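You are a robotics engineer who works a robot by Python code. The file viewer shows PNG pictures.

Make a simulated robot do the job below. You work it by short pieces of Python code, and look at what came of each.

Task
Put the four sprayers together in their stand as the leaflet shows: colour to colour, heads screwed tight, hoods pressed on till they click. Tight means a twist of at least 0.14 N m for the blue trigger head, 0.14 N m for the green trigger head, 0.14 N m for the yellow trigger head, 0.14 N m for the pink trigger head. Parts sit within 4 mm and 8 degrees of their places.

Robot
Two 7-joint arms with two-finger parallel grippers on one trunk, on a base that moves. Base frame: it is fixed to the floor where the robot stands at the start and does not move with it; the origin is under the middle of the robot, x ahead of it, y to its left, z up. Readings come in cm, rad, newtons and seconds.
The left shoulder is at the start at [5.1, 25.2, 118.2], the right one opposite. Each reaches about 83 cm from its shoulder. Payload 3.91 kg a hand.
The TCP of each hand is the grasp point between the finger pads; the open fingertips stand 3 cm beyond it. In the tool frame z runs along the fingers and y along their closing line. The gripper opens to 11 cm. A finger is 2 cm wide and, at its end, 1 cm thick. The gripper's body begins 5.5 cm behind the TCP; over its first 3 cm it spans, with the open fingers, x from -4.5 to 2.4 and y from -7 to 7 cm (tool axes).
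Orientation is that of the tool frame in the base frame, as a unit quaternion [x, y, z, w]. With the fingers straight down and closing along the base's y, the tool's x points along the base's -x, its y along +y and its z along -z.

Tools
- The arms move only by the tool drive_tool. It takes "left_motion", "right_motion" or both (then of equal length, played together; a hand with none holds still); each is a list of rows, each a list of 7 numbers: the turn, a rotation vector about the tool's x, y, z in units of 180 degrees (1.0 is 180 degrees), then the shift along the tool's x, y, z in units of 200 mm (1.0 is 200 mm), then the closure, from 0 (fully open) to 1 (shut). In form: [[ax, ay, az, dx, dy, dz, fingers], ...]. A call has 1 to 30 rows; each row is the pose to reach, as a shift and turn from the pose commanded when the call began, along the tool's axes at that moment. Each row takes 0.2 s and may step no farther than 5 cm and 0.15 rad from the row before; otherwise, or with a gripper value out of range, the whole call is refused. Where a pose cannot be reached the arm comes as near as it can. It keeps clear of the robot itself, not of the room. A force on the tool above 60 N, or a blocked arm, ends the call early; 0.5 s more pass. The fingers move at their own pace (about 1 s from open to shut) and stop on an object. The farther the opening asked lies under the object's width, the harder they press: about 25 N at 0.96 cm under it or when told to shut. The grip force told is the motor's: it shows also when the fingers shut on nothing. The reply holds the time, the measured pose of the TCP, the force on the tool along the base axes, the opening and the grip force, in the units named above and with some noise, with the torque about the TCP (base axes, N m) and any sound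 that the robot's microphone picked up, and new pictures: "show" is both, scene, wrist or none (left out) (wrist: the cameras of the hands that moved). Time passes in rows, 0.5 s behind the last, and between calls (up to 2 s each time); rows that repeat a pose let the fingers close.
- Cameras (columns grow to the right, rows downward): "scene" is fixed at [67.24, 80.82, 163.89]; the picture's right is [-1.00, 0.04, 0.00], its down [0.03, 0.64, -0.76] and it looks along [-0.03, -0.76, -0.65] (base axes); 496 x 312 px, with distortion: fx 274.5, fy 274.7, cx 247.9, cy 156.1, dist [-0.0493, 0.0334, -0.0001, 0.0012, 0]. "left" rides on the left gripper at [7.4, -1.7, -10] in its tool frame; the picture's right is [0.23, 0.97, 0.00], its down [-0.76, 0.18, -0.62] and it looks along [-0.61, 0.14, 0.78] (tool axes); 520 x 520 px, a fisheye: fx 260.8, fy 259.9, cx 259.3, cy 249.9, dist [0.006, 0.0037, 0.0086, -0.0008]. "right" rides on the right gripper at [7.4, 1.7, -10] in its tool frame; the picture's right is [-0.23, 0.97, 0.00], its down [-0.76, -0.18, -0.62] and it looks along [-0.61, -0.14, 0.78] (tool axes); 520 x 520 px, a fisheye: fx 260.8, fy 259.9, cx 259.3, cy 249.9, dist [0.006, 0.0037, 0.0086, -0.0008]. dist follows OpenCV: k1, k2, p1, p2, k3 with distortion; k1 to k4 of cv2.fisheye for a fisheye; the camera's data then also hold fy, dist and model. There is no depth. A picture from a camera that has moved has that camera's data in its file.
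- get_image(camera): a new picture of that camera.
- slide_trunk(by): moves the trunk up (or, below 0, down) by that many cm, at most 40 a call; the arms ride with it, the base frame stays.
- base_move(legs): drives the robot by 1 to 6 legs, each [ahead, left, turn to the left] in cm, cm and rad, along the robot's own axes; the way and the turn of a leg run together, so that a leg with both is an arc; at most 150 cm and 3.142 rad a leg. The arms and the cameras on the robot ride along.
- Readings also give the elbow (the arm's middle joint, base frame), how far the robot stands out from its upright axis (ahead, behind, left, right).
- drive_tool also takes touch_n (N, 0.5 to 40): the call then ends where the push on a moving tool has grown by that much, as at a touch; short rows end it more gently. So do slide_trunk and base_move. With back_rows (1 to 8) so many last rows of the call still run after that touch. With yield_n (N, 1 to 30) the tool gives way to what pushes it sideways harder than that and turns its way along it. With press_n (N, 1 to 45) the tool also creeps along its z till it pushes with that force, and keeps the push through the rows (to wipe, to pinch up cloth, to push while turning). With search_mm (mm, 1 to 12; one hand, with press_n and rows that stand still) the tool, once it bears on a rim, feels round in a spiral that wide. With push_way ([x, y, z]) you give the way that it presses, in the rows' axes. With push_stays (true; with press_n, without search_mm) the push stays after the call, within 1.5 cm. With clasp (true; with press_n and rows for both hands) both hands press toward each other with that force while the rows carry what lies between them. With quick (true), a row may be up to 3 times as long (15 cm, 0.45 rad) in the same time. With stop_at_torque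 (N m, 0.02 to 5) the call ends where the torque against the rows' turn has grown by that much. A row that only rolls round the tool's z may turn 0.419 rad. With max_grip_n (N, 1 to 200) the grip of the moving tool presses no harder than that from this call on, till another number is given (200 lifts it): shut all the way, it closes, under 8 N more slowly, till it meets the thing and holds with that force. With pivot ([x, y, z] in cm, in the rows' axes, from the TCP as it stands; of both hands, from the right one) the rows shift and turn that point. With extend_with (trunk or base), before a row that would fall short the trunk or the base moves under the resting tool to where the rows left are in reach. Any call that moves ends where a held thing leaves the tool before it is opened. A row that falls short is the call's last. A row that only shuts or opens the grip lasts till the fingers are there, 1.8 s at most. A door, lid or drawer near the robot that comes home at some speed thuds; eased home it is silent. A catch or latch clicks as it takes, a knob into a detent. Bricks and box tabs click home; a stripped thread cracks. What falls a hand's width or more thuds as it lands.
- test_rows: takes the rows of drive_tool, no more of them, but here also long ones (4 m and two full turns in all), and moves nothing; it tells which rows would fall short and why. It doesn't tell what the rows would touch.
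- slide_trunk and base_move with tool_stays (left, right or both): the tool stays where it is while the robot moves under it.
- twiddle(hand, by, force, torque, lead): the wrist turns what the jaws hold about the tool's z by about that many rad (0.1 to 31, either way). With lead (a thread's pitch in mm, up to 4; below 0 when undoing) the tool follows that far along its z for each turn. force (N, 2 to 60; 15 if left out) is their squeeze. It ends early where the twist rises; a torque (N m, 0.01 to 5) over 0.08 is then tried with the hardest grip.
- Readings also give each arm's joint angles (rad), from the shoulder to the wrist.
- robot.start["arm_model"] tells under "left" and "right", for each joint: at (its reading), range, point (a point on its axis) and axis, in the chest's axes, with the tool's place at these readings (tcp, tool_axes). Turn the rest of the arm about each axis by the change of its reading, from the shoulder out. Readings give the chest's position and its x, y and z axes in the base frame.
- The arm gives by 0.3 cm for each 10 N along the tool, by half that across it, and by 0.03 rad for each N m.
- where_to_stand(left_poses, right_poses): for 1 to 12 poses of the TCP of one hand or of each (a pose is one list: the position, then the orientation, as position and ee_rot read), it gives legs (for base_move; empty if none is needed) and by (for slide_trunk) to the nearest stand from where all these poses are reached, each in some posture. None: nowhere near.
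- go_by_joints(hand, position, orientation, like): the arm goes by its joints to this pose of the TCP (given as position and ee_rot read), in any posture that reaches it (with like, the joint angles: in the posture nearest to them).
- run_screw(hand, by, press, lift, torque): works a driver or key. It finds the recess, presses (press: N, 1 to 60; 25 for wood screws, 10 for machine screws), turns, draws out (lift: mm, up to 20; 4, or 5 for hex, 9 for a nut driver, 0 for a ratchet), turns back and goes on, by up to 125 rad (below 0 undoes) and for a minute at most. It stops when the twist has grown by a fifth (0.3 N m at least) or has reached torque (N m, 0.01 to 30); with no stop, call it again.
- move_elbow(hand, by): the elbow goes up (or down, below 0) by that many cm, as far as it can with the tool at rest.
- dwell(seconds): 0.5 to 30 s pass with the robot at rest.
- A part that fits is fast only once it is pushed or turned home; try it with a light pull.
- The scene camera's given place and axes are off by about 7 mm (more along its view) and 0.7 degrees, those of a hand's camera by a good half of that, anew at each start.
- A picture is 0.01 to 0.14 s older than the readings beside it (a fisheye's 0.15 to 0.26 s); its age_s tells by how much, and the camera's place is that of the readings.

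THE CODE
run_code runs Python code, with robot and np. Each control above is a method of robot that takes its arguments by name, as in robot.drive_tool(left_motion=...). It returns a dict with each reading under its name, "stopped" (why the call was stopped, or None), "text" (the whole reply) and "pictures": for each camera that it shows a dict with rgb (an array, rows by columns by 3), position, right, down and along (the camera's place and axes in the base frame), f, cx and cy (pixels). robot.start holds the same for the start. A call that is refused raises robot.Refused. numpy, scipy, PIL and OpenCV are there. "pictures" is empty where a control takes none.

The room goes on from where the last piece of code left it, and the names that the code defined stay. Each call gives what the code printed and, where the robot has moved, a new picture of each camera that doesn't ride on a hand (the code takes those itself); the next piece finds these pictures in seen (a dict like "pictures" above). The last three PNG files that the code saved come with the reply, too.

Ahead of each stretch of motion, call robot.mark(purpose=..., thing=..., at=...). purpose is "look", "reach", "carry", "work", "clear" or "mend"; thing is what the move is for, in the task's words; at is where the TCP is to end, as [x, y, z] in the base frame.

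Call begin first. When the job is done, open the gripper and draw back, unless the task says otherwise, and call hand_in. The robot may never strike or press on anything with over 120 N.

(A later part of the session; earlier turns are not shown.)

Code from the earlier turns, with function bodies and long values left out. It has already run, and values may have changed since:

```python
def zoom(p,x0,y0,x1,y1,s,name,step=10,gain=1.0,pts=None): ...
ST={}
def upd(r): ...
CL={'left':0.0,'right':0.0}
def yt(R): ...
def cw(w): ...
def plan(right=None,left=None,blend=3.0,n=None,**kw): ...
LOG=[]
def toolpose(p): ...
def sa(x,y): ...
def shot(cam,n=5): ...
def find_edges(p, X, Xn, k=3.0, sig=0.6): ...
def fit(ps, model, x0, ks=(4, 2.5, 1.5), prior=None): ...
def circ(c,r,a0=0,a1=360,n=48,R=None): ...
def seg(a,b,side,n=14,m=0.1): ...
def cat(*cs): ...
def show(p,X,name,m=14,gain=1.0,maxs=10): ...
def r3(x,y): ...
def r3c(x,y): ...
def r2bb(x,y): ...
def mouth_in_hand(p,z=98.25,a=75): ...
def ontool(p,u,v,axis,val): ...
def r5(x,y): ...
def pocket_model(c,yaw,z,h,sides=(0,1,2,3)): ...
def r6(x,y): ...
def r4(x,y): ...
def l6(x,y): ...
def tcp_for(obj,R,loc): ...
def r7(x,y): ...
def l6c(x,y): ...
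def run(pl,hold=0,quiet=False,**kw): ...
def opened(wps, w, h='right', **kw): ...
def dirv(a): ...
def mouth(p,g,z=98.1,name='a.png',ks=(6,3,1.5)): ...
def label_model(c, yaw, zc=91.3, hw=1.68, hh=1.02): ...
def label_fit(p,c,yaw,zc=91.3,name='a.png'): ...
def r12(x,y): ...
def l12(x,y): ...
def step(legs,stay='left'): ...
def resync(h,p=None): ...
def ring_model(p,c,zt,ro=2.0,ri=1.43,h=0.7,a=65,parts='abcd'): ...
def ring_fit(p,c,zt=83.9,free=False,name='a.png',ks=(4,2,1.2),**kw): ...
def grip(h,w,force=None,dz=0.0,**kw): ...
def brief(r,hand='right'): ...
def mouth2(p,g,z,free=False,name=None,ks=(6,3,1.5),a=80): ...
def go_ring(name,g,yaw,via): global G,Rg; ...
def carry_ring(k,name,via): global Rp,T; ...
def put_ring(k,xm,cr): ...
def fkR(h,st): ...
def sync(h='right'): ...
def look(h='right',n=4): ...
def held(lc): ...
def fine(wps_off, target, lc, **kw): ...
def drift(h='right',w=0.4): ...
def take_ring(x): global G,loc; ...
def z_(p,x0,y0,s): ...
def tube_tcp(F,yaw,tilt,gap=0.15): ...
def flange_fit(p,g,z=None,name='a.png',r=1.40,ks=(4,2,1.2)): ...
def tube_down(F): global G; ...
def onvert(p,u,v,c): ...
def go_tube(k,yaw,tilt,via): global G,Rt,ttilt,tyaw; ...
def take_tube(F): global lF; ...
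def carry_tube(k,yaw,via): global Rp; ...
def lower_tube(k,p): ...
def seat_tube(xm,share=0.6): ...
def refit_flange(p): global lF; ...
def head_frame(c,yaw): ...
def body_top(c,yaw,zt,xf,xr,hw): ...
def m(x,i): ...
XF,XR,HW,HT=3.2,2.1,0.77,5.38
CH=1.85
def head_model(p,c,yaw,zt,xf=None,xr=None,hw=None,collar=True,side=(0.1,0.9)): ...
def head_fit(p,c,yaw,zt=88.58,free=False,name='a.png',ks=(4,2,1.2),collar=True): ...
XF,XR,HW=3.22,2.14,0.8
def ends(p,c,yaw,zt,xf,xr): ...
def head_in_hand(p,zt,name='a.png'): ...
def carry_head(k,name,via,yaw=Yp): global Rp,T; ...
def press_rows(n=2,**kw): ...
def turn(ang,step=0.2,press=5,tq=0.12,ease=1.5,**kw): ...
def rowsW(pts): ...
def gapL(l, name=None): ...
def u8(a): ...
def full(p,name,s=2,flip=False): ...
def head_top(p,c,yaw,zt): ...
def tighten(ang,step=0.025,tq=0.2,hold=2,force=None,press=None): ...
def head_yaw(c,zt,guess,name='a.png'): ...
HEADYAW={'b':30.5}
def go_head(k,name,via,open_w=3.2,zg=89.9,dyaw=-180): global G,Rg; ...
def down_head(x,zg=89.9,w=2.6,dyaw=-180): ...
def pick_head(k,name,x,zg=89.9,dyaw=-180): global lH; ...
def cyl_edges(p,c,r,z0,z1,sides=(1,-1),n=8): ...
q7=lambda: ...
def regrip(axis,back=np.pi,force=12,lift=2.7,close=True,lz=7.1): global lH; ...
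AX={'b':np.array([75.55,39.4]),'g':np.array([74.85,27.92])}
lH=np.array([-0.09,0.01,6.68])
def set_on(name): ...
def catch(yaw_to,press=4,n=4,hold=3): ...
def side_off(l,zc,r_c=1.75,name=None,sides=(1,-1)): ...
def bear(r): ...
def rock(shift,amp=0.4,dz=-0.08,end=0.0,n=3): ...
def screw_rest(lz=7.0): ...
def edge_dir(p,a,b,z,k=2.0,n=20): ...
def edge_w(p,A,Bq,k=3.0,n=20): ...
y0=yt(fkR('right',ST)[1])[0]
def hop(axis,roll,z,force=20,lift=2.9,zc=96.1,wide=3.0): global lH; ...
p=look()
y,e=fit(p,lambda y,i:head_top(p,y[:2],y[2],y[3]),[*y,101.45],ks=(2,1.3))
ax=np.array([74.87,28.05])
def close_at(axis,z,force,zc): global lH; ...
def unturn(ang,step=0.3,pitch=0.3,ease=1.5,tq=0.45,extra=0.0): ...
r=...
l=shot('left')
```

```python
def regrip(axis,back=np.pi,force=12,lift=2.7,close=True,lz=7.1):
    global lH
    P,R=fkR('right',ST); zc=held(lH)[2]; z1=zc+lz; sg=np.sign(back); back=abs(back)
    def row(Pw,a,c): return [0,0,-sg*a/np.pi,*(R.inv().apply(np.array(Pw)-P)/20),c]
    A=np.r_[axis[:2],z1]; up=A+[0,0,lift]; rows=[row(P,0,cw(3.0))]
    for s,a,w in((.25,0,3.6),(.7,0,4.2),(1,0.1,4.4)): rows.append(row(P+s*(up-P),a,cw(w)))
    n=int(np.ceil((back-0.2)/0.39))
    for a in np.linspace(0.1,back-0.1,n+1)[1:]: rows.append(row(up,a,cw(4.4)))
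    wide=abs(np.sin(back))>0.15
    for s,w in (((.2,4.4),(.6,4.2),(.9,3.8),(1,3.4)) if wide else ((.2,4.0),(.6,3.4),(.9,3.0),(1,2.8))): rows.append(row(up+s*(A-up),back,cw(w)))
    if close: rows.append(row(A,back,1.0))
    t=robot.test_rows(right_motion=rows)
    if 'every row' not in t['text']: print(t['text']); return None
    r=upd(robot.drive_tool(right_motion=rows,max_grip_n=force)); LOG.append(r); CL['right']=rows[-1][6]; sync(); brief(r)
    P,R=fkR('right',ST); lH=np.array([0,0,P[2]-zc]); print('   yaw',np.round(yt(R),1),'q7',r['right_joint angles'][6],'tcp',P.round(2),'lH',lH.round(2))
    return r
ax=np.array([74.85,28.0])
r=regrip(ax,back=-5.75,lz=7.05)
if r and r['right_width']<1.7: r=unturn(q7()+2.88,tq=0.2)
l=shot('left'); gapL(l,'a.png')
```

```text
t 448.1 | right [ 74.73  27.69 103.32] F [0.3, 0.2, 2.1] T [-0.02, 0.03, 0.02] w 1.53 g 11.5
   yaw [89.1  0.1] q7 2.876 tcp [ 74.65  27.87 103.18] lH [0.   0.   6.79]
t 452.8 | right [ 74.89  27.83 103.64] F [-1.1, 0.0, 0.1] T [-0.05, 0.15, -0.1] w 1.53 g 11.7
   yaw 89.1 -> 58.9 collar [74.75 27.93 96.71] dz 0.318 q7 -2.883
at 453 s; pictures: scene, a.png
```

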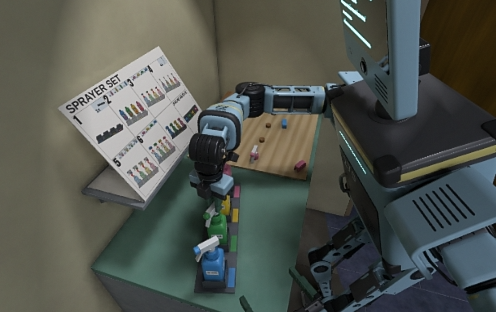

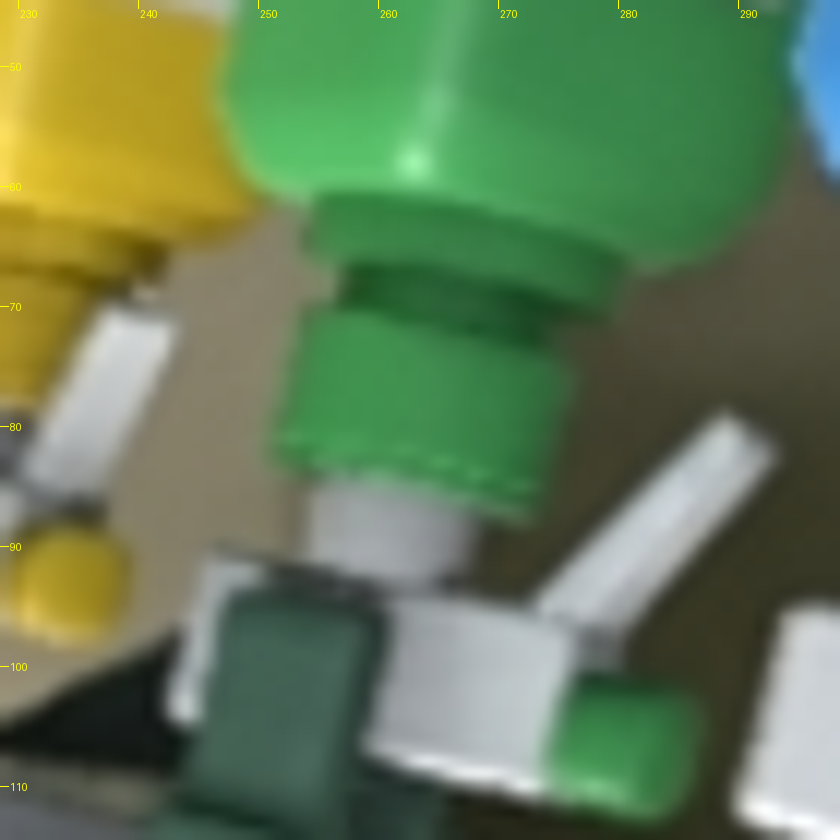

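```python
l0=l
r=regrip(ax,back=-np.pi,lz=7.05)
if r and r['right_width']<1.7:
    r=unturn(np.radians(80),tq=0.2)
    P,R=sync(); r=run(plan(right=[(P+[0,0,0.45],R)],v=0.3,ease=1),hold=1); print(held(lH))
l=shot('left'); gapL(l,'a.png')
```

```text
t 457.6 | right [ 74.88  28.08 103.76] F [0.3, -0.6, 0.8] T [0.0, 0.0, 0.01] w 1.53 g 12.5
   yaw [-121.4   -0.4] q7 0.26 tcp [ 74.85  28.03 103.68] lH [0.   0.   6.97]
t 459.4 | right [ 74.92  27.99 103.78] F [0.3, 0.4, -0.3] T [0.01, 0.01, -0.01] w 1.53 g 12.0
   yaw -121.4 -> -41.0 collar [74.78 28.1  96.77] dz 0.056 q7 -1.143
t 460.5 | right [ 74.94  28.03 104.21] F [-0.5, 0.3, -0.6] T [0.01, 0.03, 0.0] w 1.53 g 12.1
   yaw,tilt [-41.2   0.1] q [1.99, 0.185, -1.532, 1.412, -1.524, 1.628, -1.14] elbow [63.31, -0.29, 121.41] err [ 0.16 -0.06  0.02]
[74.88015931 28.05754897 97.22477766]
at 461 s; pictures: scene, a.png
```

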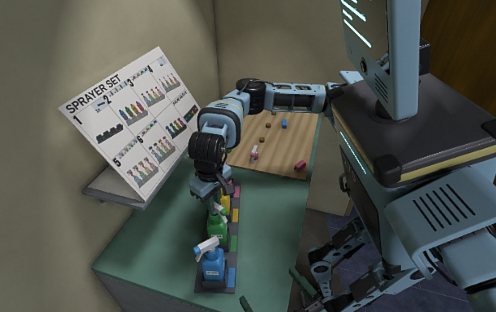

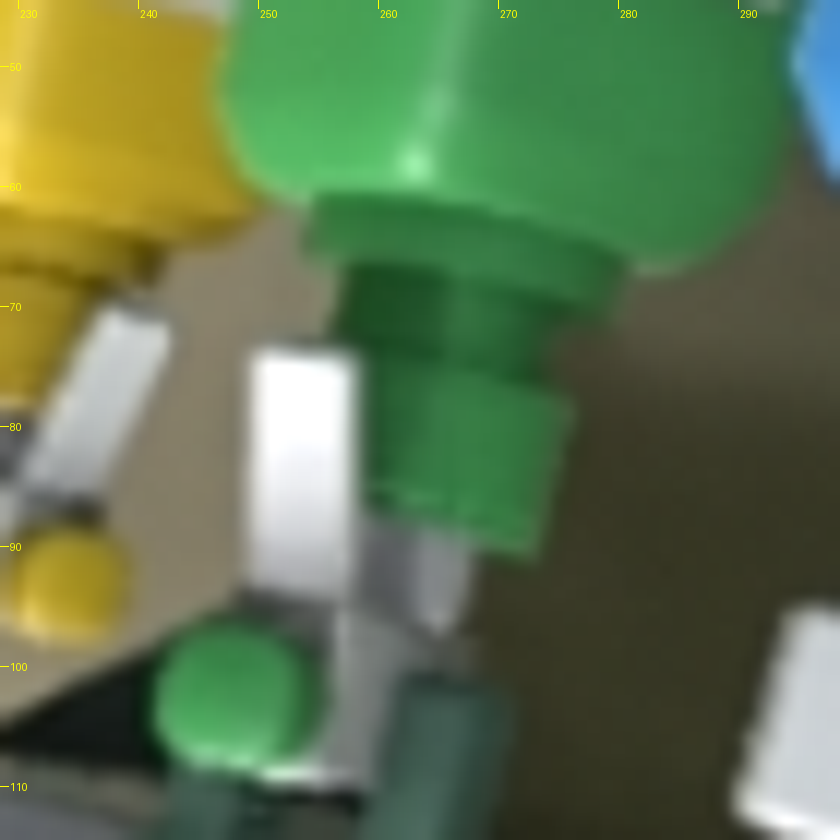

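```python
def spin_to(yaw):
    y0=yt(fkR('right',ST)[1])[0]; ang=np.radians((y0-yaw+180)%360-180); n=int(np.ceil(abs(ang)/0.3+1)); t=np.arange(n)+.5; v=np.minimum(1,np.minimum(t,n-t)/1.0); a=list(np.cumsum(v)/v.sum()*ang)
    r=upd(robot.drive_tool(right_motion=[[0,0,x/np.pi,0,0,0,CL['right']] for x in a+[ang]])); LOG.append(r); brief(r); sync(); print('   yaw',yt(fkR('right',ST)[1]),held(lH).round(2))
def bottle_yaw(p,c,name='b.png',guess=86.8,hw=2.92,z=93.5):
    def m(y,i):
        f=np.r_[dirv(y[2])[:2],0]; s=np.array([f[1],-f[0],0]); O=np.r_[y[:2]*0+c[:2],z]+y[0]*s
        return cat(seg(O+y[1]*s+1.2*f,O+y[1]*s-2.0*f,s,16,0.02),seg(O-y[1]*s+0.7*f,O-y[1]*s-1.8*f,-s,12,0.02))
    y,e=fit(p,m,[0,hw,guess],ks=(3,1.5,1.2)); print('bottle',y.round(2),round(e,2))
    if name: show(p,m(y,0)[0],name,m=30,gain=1.3)
    return y
spin_to(-96)
p=look(n=8); yb=bottle_yaw(p,ax)
```

```text
t 462.1 | right [ 74.96  28.09 104.38] F [0.6, -0.4, -0.2] T [0.0, 0.0, -0.01] w 1.53 g 11.7
   yaw (np.float64(-95.88996185347658), np.float64(-0.33141343158805686)) [74.93 28.14 97.29]
bottle [5.000e-02 2.780e+00 8.764e+01] 0.21
at 462 s; pictures: scene, b.png
```

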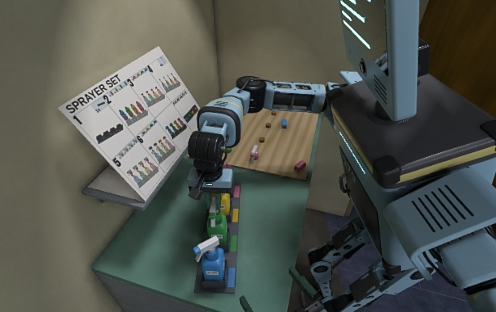

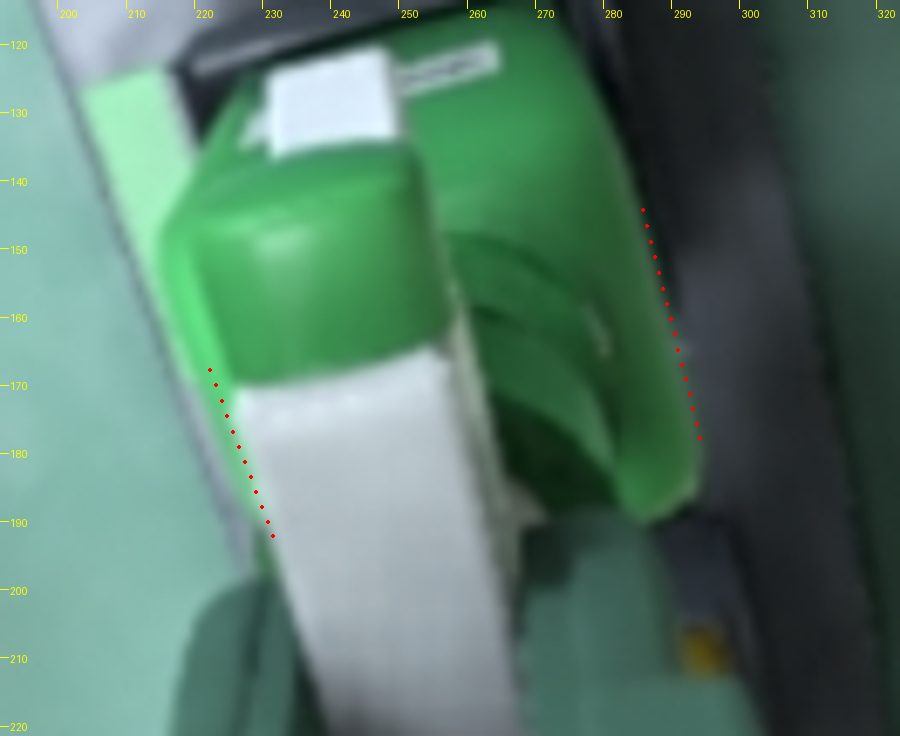

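```python
robot.mark(purpose='work',thing='green trigger head',at=[*ax,103.1])
ax=np.array([74.88,28.0])
r=press_rows(n=5,press_n=4); sync(); print('collar',held(lH).round(2))
if held(lH)[2]<97.0:
    r=turn(2.88-q7(),step=0.3,press=4,tq=0.12)
    if not r['stopped']: screw_rest(lz=7.1)
l=shot('left'); gapL(l,'a.png')
```

```text
t 463.2 | right [ 74.92  27.93 103.79] F [-0.8, -0.9, 3.6] T [-0.04, 0.04, -0.01] w 1.53 g 11.5
collar [74.95 28.15 96.76]
t 466.0 | right [ 74.81  28.04 103.55] F [-1.1, -1.9, 2.8] T [-0.22, 0.03, 0.03] w 1.53 g 12.1
   yaw -95.8 -> 88.2 collar [74.9  28.03 96.58] dz -0.18 q7 2.885
t 472.7 | right [ 75.25  27.86 103.56] F [-0.8, -0.4, -0.3] T [-0.03, 0.0, -0.02] w 1.54 g 12.6
   yaw [57.6  0.2] q7 -2.871 tcp [ 75.13  27.87 103.57] lH [0. 0. 7.]
t 477.3 | right [ 74.93  27.93 103.35] F [-0.5, -0.6, 2.8] T [-0.22, 0.14, 0.03] w 1.54 g 12.3
   yaw 57.6 -> 88.2 collar [75.06 27.85 96.16] dz -0.413 q7 2.875
t 483.8 | right [ 74.79  28.07 103.28] F [1.1, 0.6, 0.0] T [0.02, 0.02, -0.01] w 1.54 g 12.2
   yaw [57.7  0.4] q7 -2.862 tcp [ 74.87  28.08 103.18] lH [0.   0.   7.01]
t 488.1 | right [ 74.68  27.98 103.16] F [0.1, -1.3, 0.0] T [0.03, -0.01, -0.19] w 1.53 g 12.2
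   >> stopped in row 19 (right hand): the torque grew by the amount asked; the commanded pose is now the measured one
   yaw 57.7 -> -83.0 collar [74.84 27.98 96.06] dz -0.105 q7 -0.408
at 488 s; pictures: scene, a.png
```

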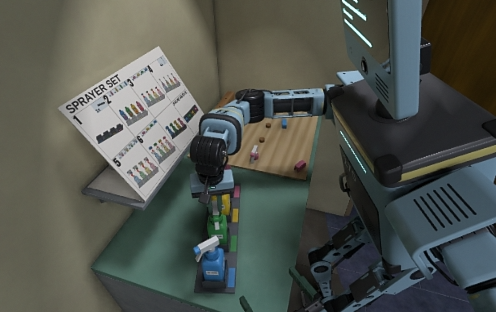

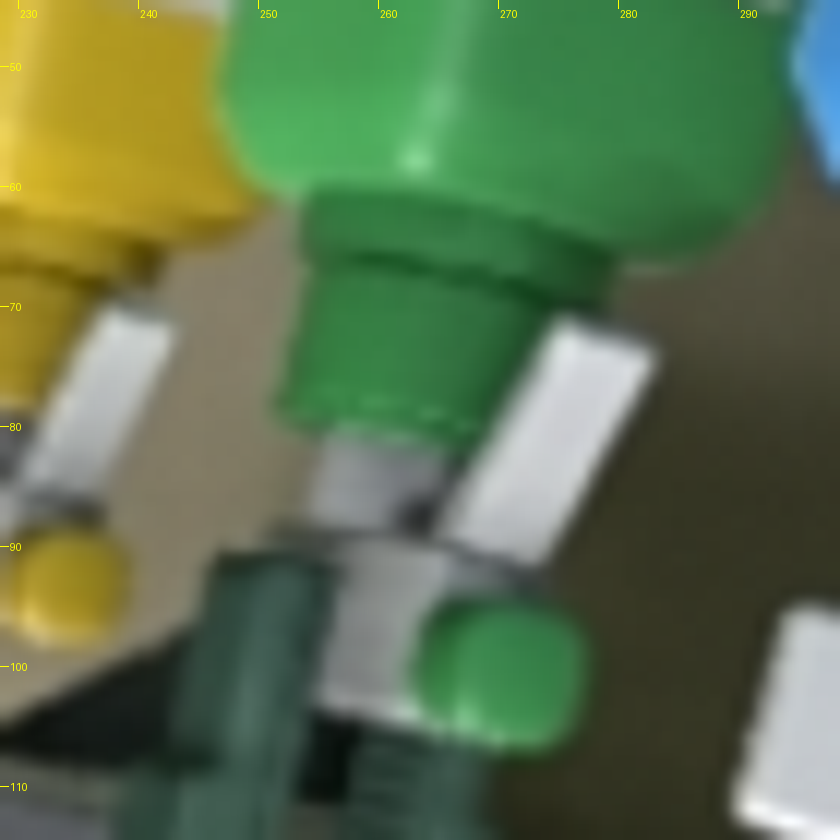

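```python
r=tighten(0.19,step=0.025,tq=0.47,force=20)
def head_dir(p,c,guess,zt=101.45):
    f=np.r_[dirv(guess)[:2],0]; s=np.array([-f[1],f[0],0]); O=np.r_[c[:2],zt]
    x,e=fit(p,lambda x,i:ends(p,x[:2],guess,x[2],XF,XR),[c[0],c[1],zt],ks=(5,2.5,1.3)); O=x.copy()
    return x.round(2),edge_w(p,O+2.9*f+HW*s,O-1.6*f+HW*s,k=2)[:2]
p=look(n=8); print(head_dir(p,ax,yt(fkR('right',ST)[1])[0]+180.7)); yb=bottle_yaw(p,ax,guess=84)
```

```text
t 490.2 | right [ 74.71  28.   103.16] F [-1.0, -1.1, 3.4] T [-0.12, 0.01, 0.2] w 1.49 g 24.9
   yaw -83.0 -> -93.1 collar [74.85 27.99 96.04] q7 -0.234
(array([ 74.92,  28.12, 101.78]), (87.35, 0.12))
bottle [-3.000e-02  2.880e+00  8.332e+01] 0.13
at 490 s; pictures: scene, b.png
```

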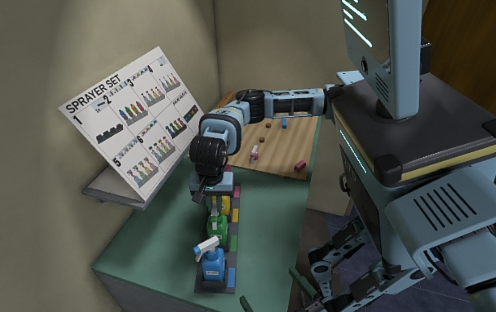

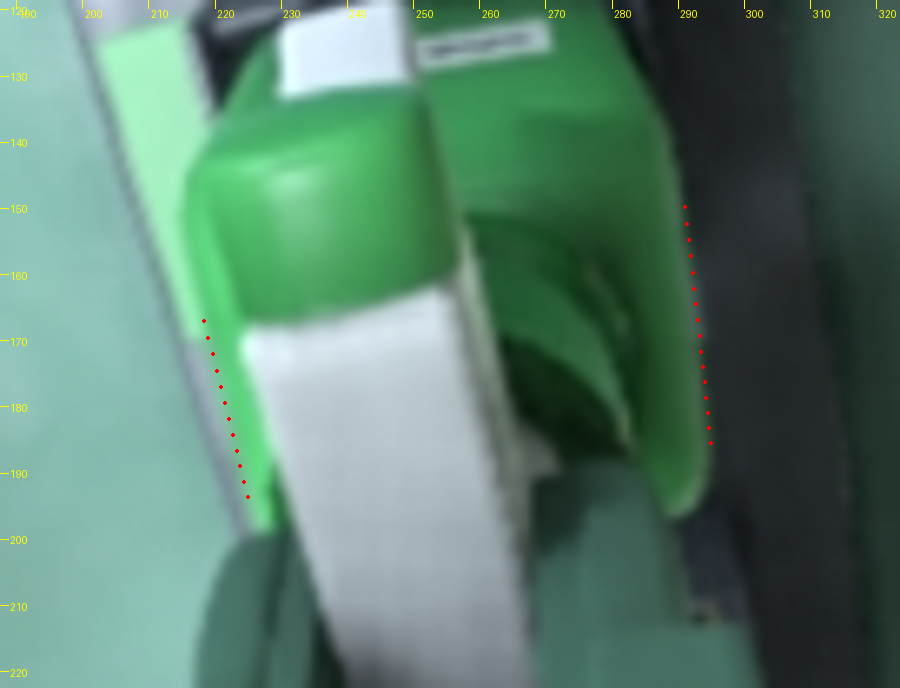

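```python
HEADYAW['g']=87.3; AX['g']=np.array([74.88,28.02])
ax=np.array([75.55,39.45]); y0=yt(fkR('right',ST)[1])[0]
robot.mark(purpose='mend',thing='blue trigger head',at=[*ax,103.2])
r=hop(ax,np.radians(y0-(30.8-180)),103.15)
p=look()
y,e=fit(p,lambda y,i:head_top(p,y[:2],y[2],101.5),[*ax,30.8],ks=(5,2.5,1.3)); print(y,e)
y,e=fit(p,lambda y,i:head_top(p,y[:2],y[2],y[3]),[*y,101.5],ks=(2,1.3)); print(y.round(2),e)
show(p,head_top(p,y[:2],y[2],y[3])[0],'a.png',m=50)
```

```text
t 494.4 | right [ 75.58  39.37 103.23] F [0.8, -0.9, -0.8] T [0.0, -0.01, 0.03] w 2.99 g 0.1
   yaw [-149.7   -0.2] q7 0.66 tcp [ 75.61  39.43 103.1 ] lH [0. 0. 7.]
[75.38097684 39.46344613 30.707015  ] 0.2076113102038328
[ 75.36  39.46  30.8  101.45] 0.19590426996994895
at 494 s; pictures: scene, a.png
```

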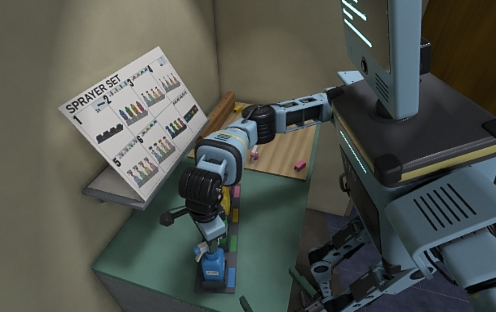

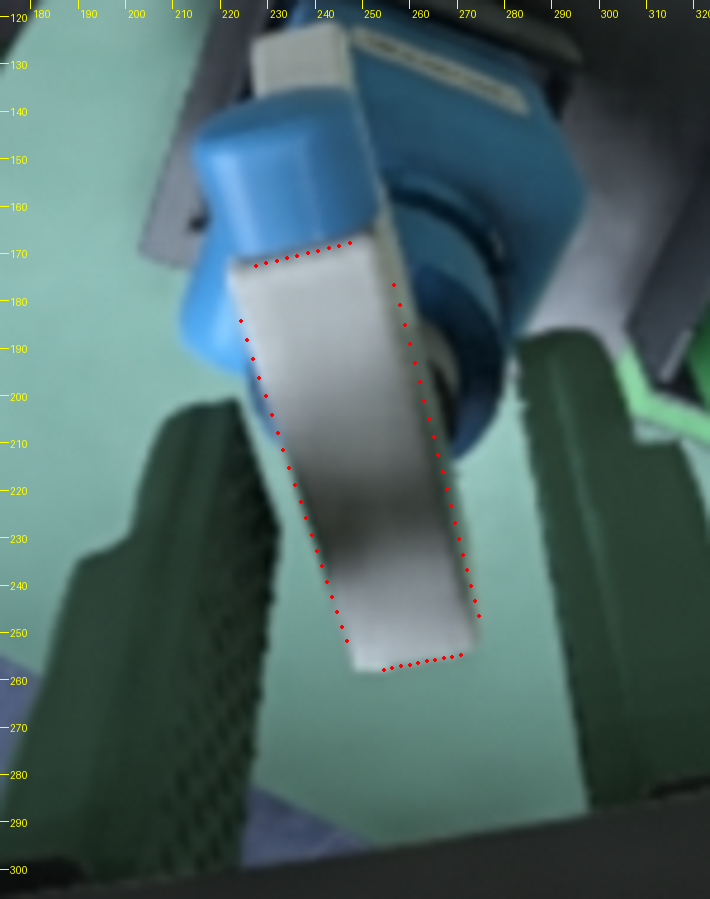

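```python
ax=np.array([75.48,39.46])
r=close_at(ax,103.15,20,96.07)
ok=r['right_width']<1.7
if ok: r=unturn(q7()+2.88,ease=3); ok=not r['stopped']
if ok: r=regrip(ax,back=-5.75,lz=7.15); ok=r and r['right_width']<1.7
if ok: r=unturn(q7()+2.88,tq=0.2); ok=not r['stopped']
if ok: r=regrip(ax,back=-5.75,lz=7.1); ok=r and r['right_width']<1.7
if ok:
    y0=yt(fkR('right',ST)[1])[0]; r=unturn(np.radians((-96-y0)%360),tq=0.2); ok=not r['stopped']
if ok:
    P,R=sync(); r=run(plan(right=[(P+[0,0,0.4],R)],v=0.3,ease=1),hold=1); print(held(lH))
l=shot('left'); gapL(l,'a.png'); p=look(n=8); yb=bottle_yaw(p,ax,guess=88)
```

```text
t 495.1 | right [ 75.45  39.43 103.2 ] F [-0.4, 0.5, -0.3] T [-0.03, -0.02, 0.0] w 1.55 g 19.6
   tcp [ 75.51  39.42 103.16] lH [0.   0.   7.09]
t 498.8 | right [ 75.49  39.52 103.3 ] F [0.1, 1.8, 0.4] T [0.17, 0.02, -0.02] w 1.53 g 18.6
   yaw -149.8 -> 53.7 collar [75.54 39.49 96.23] dz 0.164 q7 -2.882
t 505.4 | right [ 75.49  39.37 103.48] F [-0.4, 0.0, -0.4] T [-0.04, 0.04, 0.0] w 1.55 g 12.0
   yaw [84.1 -0.2] q7 2.866 tcp [ 75.48  39.52 103.4 ] lH [0.   0.   7.17]
t 510.0 | right [ 75.52  39.48 103.67] F [-0.2, 0.0, 0.6] T [0.02, -0.04, -0.01] w 1.54 g 11.4
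   yaw 84.1 -> 53.7 collar [75.55 39.59 96.56] dz 0.321 q7 -2.882
t 516.9 | right [ 75.28  39.25 103.68] F [0.1, -0.2, -0.4] T [0.04, -0.02, -0.01] w 1.54 g 12.0
   yaw [84.  -0.1] q7 2.878 tcp [ 75.45  39.25 103.7 ] lH [0.   0.   7.14]
t 519.7 | right [ 75.39  39.39 103.86] F [0.1, 0.6, 1.9] T [0.12, -0.04, 0.01] w 1.54 g 12.1
   yaw 84.0 -> -95.8 collar [75.54 39.48 96.81] dz 0.258 q7 -0.265
t 520.6 | right [ 75.51  39.51 104.44] F [-0.2, -0.5, 0.1] T [0.0, 0.03, 0.03] w 1.54 g 12.2
   yaw,tilt [-96.2  -0. ] q [1.962, -0.194, -1.494, 0.955, -1.59, 1.644, -0.265] elbow [61.42, 11.86, 120.97] err [0.05 0.06 0.08]
[75.52580734 39.52867694 97.07263963]
bottle [ 0.11  2.85 86.95] 0.18
at 521 s; pictures: scene, a.png, b.png
```

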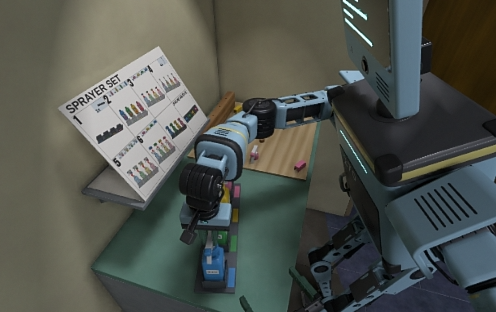

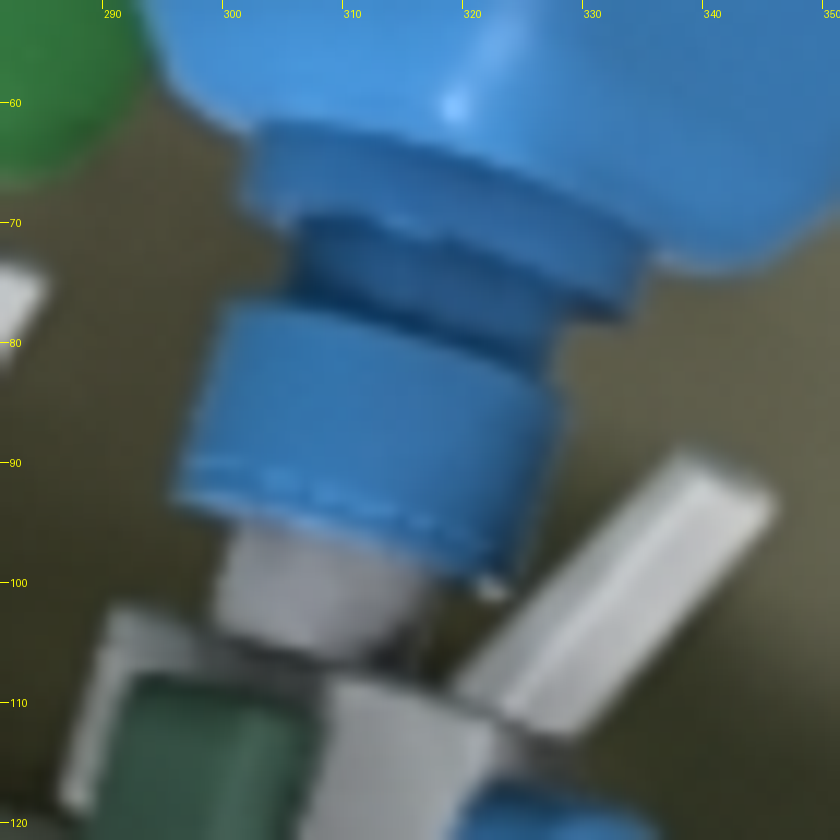

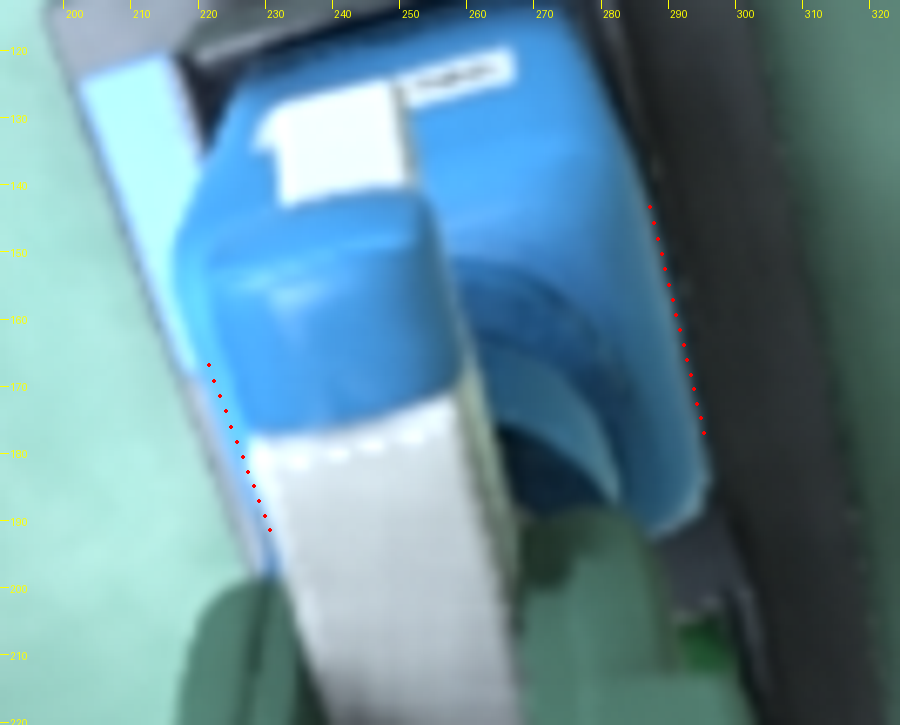

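```python
l1_,l2_=head_in_hand(p,held(lH)[2]+HT,name='a.png')
P,R=fkR('right',ST); print('axis now',P+R.apply(l1_),P+R.apply(l2_))
```

```text
collar mouth in tool [ 0.304 -0.053  7.142] 0.08 free z [0.461 0.029 6.786] 0.11
axis now [75.50528708 39.83666082 97.07263963] [75.59962379 39.98372998 97.43037541]
at 521 s; pictures: a.png
```

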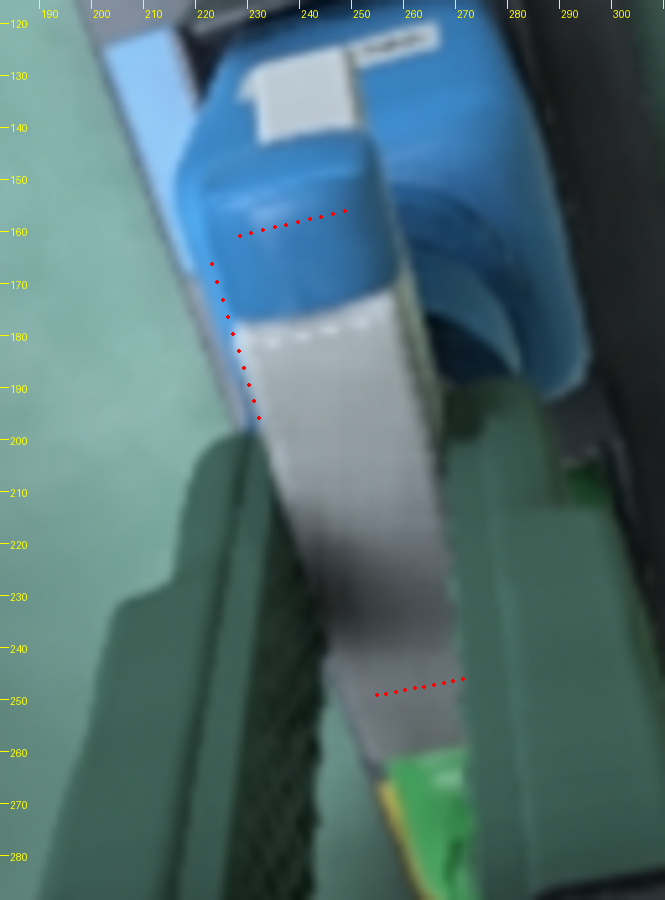

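```python
P,R=toolpose(p); yw=yt(R)[0]+180; zt=held(lH)[2]+HT
y,e=fit(p,lambda y,i:ends(p,y[:2],yw,zt,XF,XR),(P+R.apply([-0.42,0,0]))[:2],ks=(3,1.5)); y2,e2=fit(p,lambda y,i:ends(p,y[:2],yw,y[2],XF,XR),[*y,zt],ks=(2,1.3))
print(y,e,y2,e2,R.inv().apply(np.r_[y,zt-HT]-P),R.inv().apply(np.r_[y2[:2],y2[2]-HT]-P))
C=np.r_[y2[:2],y2[2]-HT]
show(p,np.vstack([ends(p,y2[:2],yw,y2[2],XF,XR)[0],circ([C[0],C[1],C[2]],1.75,-20,80,10)[0],circ([C[0],C[1],C[2]+CH],1.75,-20,80,10)[0]]),'a.png',m=30)
```

```text
[75.38530391 38.94511556] 0.173372802022978 [ 75.41087246  38.98218104 102.54702076] 0.13134654056434486 [-0.59502969 -0.07887558  7.14050462] [-0.55532113 -0.05645493  7.0463986 ]
at 521 s; pictures: a.png
```

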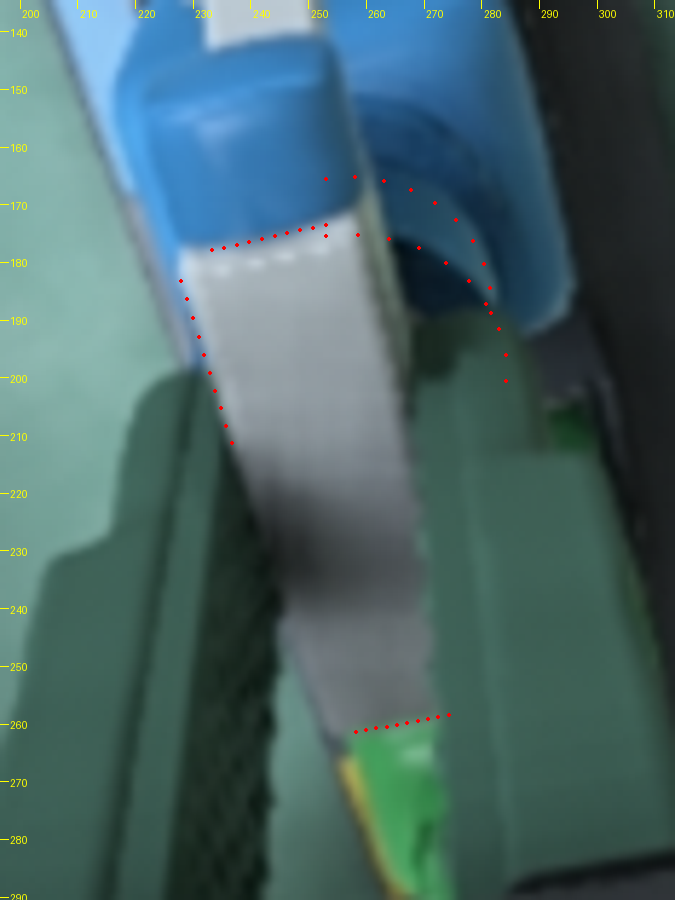

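```python
def in_hand(rev=False,name=None):
    # where the head's axis stands in the fingers (coarse search, then fit)
    global lH
    p=look(); P,R=toolpose(p); yw=yt(R)[0]+(0 if rev else 180); zt=held(lH)[2]+HT; best=None
    for dx in(-0.6,-0.3,0,0.3,0.6):
        y,e=fit(p,lambda y,i:ends(p,y[:2],yw,zt,XF,XR),(P+R.apply([dx,0,0]))[:2],ks=(3,1.5))
        X,Xs=ends(p,y,yw,zt,XF,XR); g=find_edges(p,X,Xs,1.2)[2]; sc=np.minimum(g[:10],30).mean()+np.minimum(g[10:20],30).mean()
        if best is None or sc>best[0]: best=(sc,y,e)
    l=R.inv().apply(np.r_[best[1],zt-HT]-P); print('   head in hand',l.round(2),'score',round(best[0],1),round(best[2],2))
    if name: show(p,ends(p,best[1],yw,zt,XF,XR)[0],name,m=30)
    if abs(l[0])<0.8 and best[2]<0.4: lH=np.array([l[0],0.0,lH[2]])
    return l
def turn(ang,step=0.2,press=5,tq=0.12,ease=1.5,to=None,**kw):
    n=int(np.ceil(abs(ang)/step+ease)); t=np.arange(n)+.5; v=np.minimum(1,np.minimum(t,n-t)/max(ease,1e-3)); a=np.cumsum(v)/v.sum()*ang
    z0=held(lH)[2]; y0=yt(fkR('right',ST)[1])[0]
    args=dict(right_motion=[[0,0,x/np.pi,0,0,0,CL['right']] for x in a],pivot=[float(lH[0]),float(lH[1]),0.0],**kw)
    if press: args['press_n']=press
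    if tq: args['stop_at_torque']=tq
    try: r=robot.drive_tool(**args)
    except robot.Refused as ex:
        print('refused',ex); args['right_motion']=[[0,0,x/np.pi,0,0,0,CL['right']] for x in np.linspace(0,min(ang,0.145*30),int(np.ceil(min(ang,0.145*30)/0.145))+1)[1:]]; r=robot.drive_tool(**args)
    r=upd(r); LOG.append(r); brief(r); sync()
    print('   yaw',round(y0,1),'->',round(yt(fkR('right',ST)[1])[0],1),'collar',held(lH).round(2),'dz',round(held(lH)[2]-z0,3),'q7',r['right_joint angles'][6])
    return r
in_hand(name='b.png')
ax=np.array([75.5,39.46])
robot.mark(purpose='work',thing='blue trigger head',at=[*ax,103.1])
r=fine([(1,0)],ax,lH,v=0.4,ease=1); print(held(lH))
r=press_rows(n=4,press_n=4); sync(); print('collar',held(lH).round(2),yt(fkR('right',ST)[1]))
l=shot('left'); gapL(l,'a.png')
```

```text
head in hand [-0.61 -0.07  7.14] score 38.8 0.26
correction [0.04 0.53 0.  ]
t 521.5 | right [ 75.37  39.85 104.33] F [0.6, -0.5, -0.4] T [0.0, -0.02, 0.01] w 1.54 g 12.1
   yaw,tilt [-96.2  -0.1] q [1.963, -0.213, -1.494, 0.927, -1.59, 1.644, -0.274] elbow [61.43, 12.5, 121.13] err [-0.12 -0.13 -0.03]
[75.46544502 39.38266219 97.07789487]
t 522.6 | right [ 75.48  39.9  103.88] F [0.2, -0.3, 2.0] T [-0.03, 0.02, 0.01] w 1.54 g 12.7
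collar [75.45 39.42 96.68] (np.float64(-95.99944622173078), np.float64(-0.0029376653488963826))
at 523 s; pictures: scene, b.png, a.png
```

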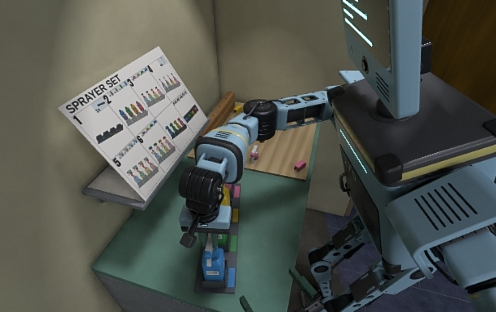

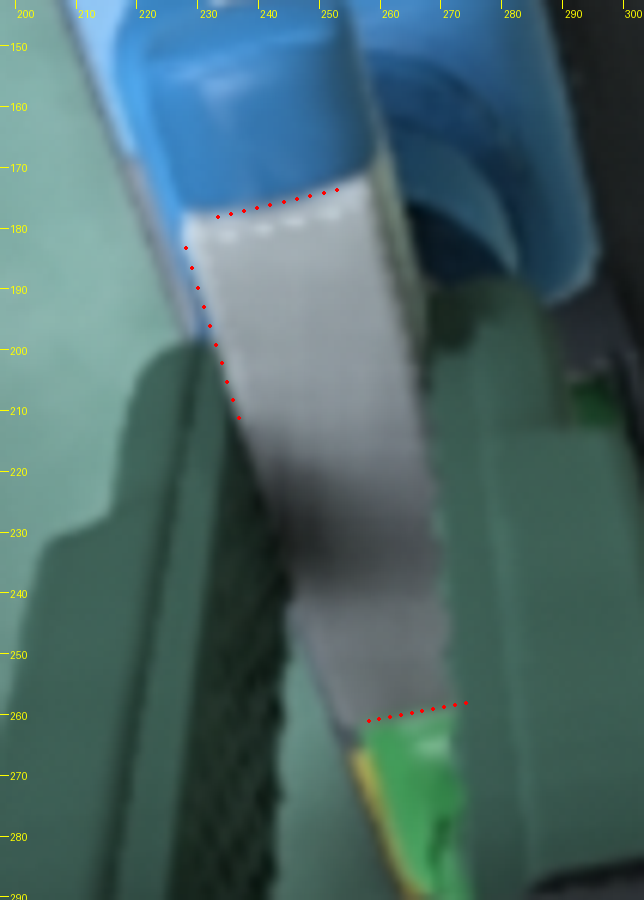

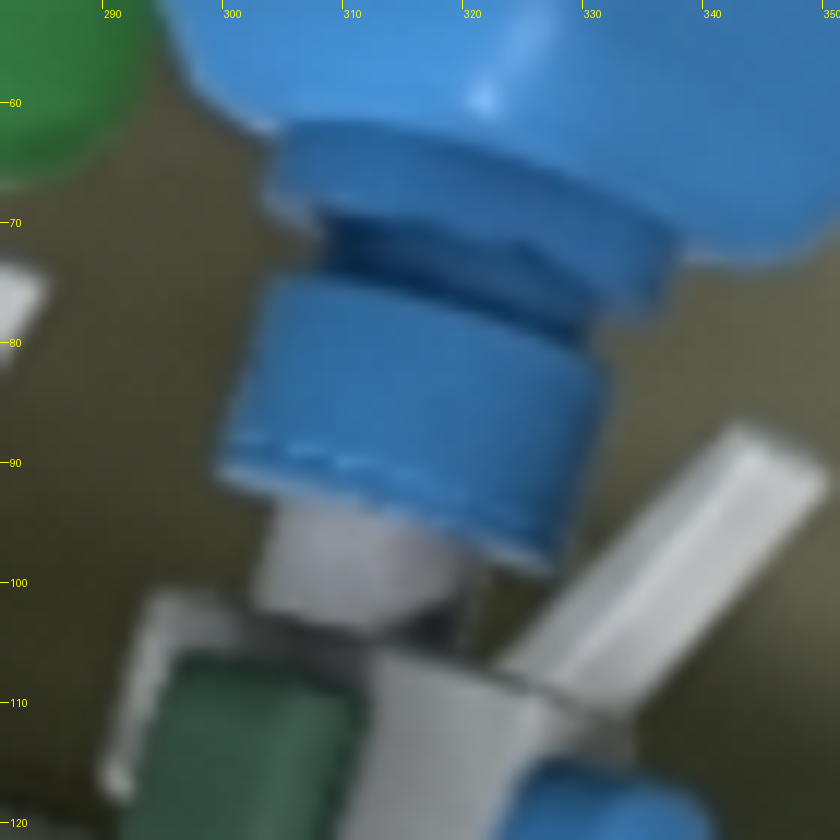

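```python
lH=np.array([-0.56,-0.02,lH[2]])
def screw_rest(lz=7.05):
    r=regrip(ax,back=5.75,lz=lz)
    if not r or r['right_width']>1.7: return
    in_hand()
    r=turn(2.88-q7(),step=0.3,press=3,tq=0.12)
    if r['stopped']: return
    if q7()<2.8: r=turn(2.88-q7(),step=0.145,press=3,tq=0.12)
    if r['stopped']: return
    r=regrip(ax,back=5.75,lz=lz)
    if not r or r['right_width']>1.7: return
    in_hand()
    y0=yt(fkR('right',ST)[1])[0]
    return y0
r=turn(2.88-q7(),step=0.3,press=4,tq=0.12)
if not r['stopped'] and q7()>2.8: y0=screw_rest()
l=shot('left'); gapL(l,'a.png')
```

```text
t 525.6 | right [ 75.2   38.97 103.67] F [0.3, 1.3, 3.1] T [0.27, -0.06, 0.01] w 1.54 g 12.1
   yaw -96.0 -> 83.3 collar [75.38 39.63 96.51] dz -0.175 q7 2.906
t 532.3 | right [ 75.56  39.25 103.39] F [-0.1, -0.4, -0.7] T [-0.01, -0.03, 0.0] w 1.55 g 11.9
   yaw [52.7 -0.1] q7 -2.869 tcp [ 75.61  39.29 103.37] lH [0.   0.   6.86]
   head in hand [-0.37  0.01  6.86] score 51.8 0.38
t 536.9 | right [ 75.76  39.16 103.  ] F [-0.8, -1.4, 3.4] T [-0.19, 0.16, 0.0] w 1.55 g 12.5
   yaw 52.7 -> 83.4 collar [75.78 39.45 96.19] dz -0.318 q7 2.873
t 543.6 | right [ 75.38  39.47 103.28] F [0.1, 0.3, 1.0] T [0.01, 0.01, -0.03] w 1.54 g 12.3
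   yaw [52.7  0.1] q7 -2.868 tcp [ 75.59  39.5  103.19] lH [0. 0. 7.]
   head in hand [-0.2 -0.   7. ] score 51.1 0.27
at 544 s; pictures: scene, a.png
```

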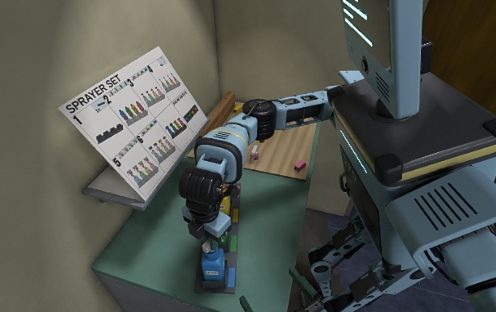

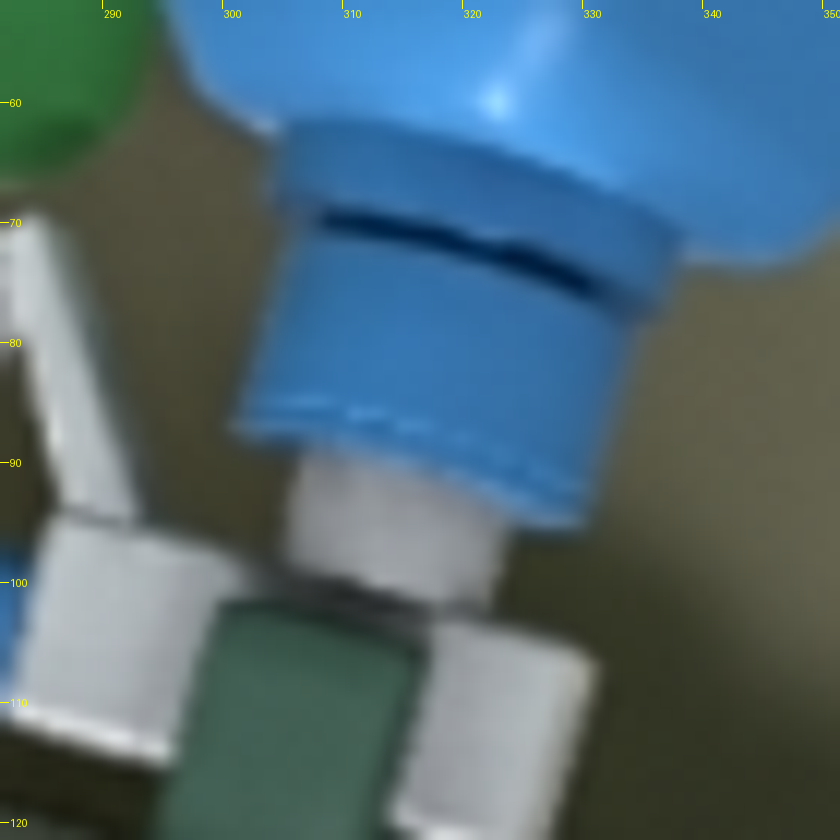

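```python
def last_stroke(yaw_end=-93.3,tq=0.3):
    y0=yt(fkR('right',ST)[1])[0]; ang=np.radians((y0-yaw_end)%360); z0=held(lH)[2]
    tail=[0.16,0.11,0.08,0.06,0.045,0.035,0.03,0.025,0.025,0.02,0.015]; m=ang-sum(tail); n=int(np.ceil(m/0.26+0.5)); v=np.r_[0.5,np.ones(n-1)]
    a=list(np.cumsum(np.r_[v/v.sum()*m,tail]))+[ang]*2
    rows=[[0,0,x/np.pi,0,0,(0.3*x/(2*np.pi))/20,CL['right']] for x in a]
    try: r=robot.drive_tool(right_motion=rows,pivot=[float(lH[0]),float(lH[1]),0.0],stop_at_torque=tq,max_grip_n=20)
    except robot.Refused as ex:
        print('refused',ex); rows=[[0,0,x/np.pi,0,0,0,CL['right']] for x in a]; r=robot.drive_tool(right_motion=rows,pivot=[float(lH[0]),float(lH[1]),0.0],stop_at_torque=tq,max_grip_n=20,press_n=2)
    r=upd(r); LOG.append(r); brief(r); sync()
    print('   yaw',round(y0,1),'->',round(yt(fkR('right',ST)[1])[0],1),'collar',held(lH).round(2),'dz',round(held(lH)[2]-z0,3),'q7',q7()); return r
r=last_stroke()
p=look(n=8); print(head_dir(p,held(lH),yt(fkR('right',ST)[1])[0]+180.7)); yb=bottle_yaw(p,ax,guess=84); l=shot('left'); gapL(l,'a.png')
```

```text
t 549.9 | right [ 75.63  39.81 103.01] F [-0.9, -1.7, -0.2] T [-0.26, 0.12, 0.24] w 1.49 g 24.9
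   yaw 52.7 -> -92.8 collar [75.75 39.48 96.04] dz -0.146 q7 -0.344
(array([ 75.84,  39.68, 101.79]), (87.94, 0.14))
bottle [ 0.22  2.89 83.62] 0.1
at 550 s; pictures: scene, b.png, a.png
```

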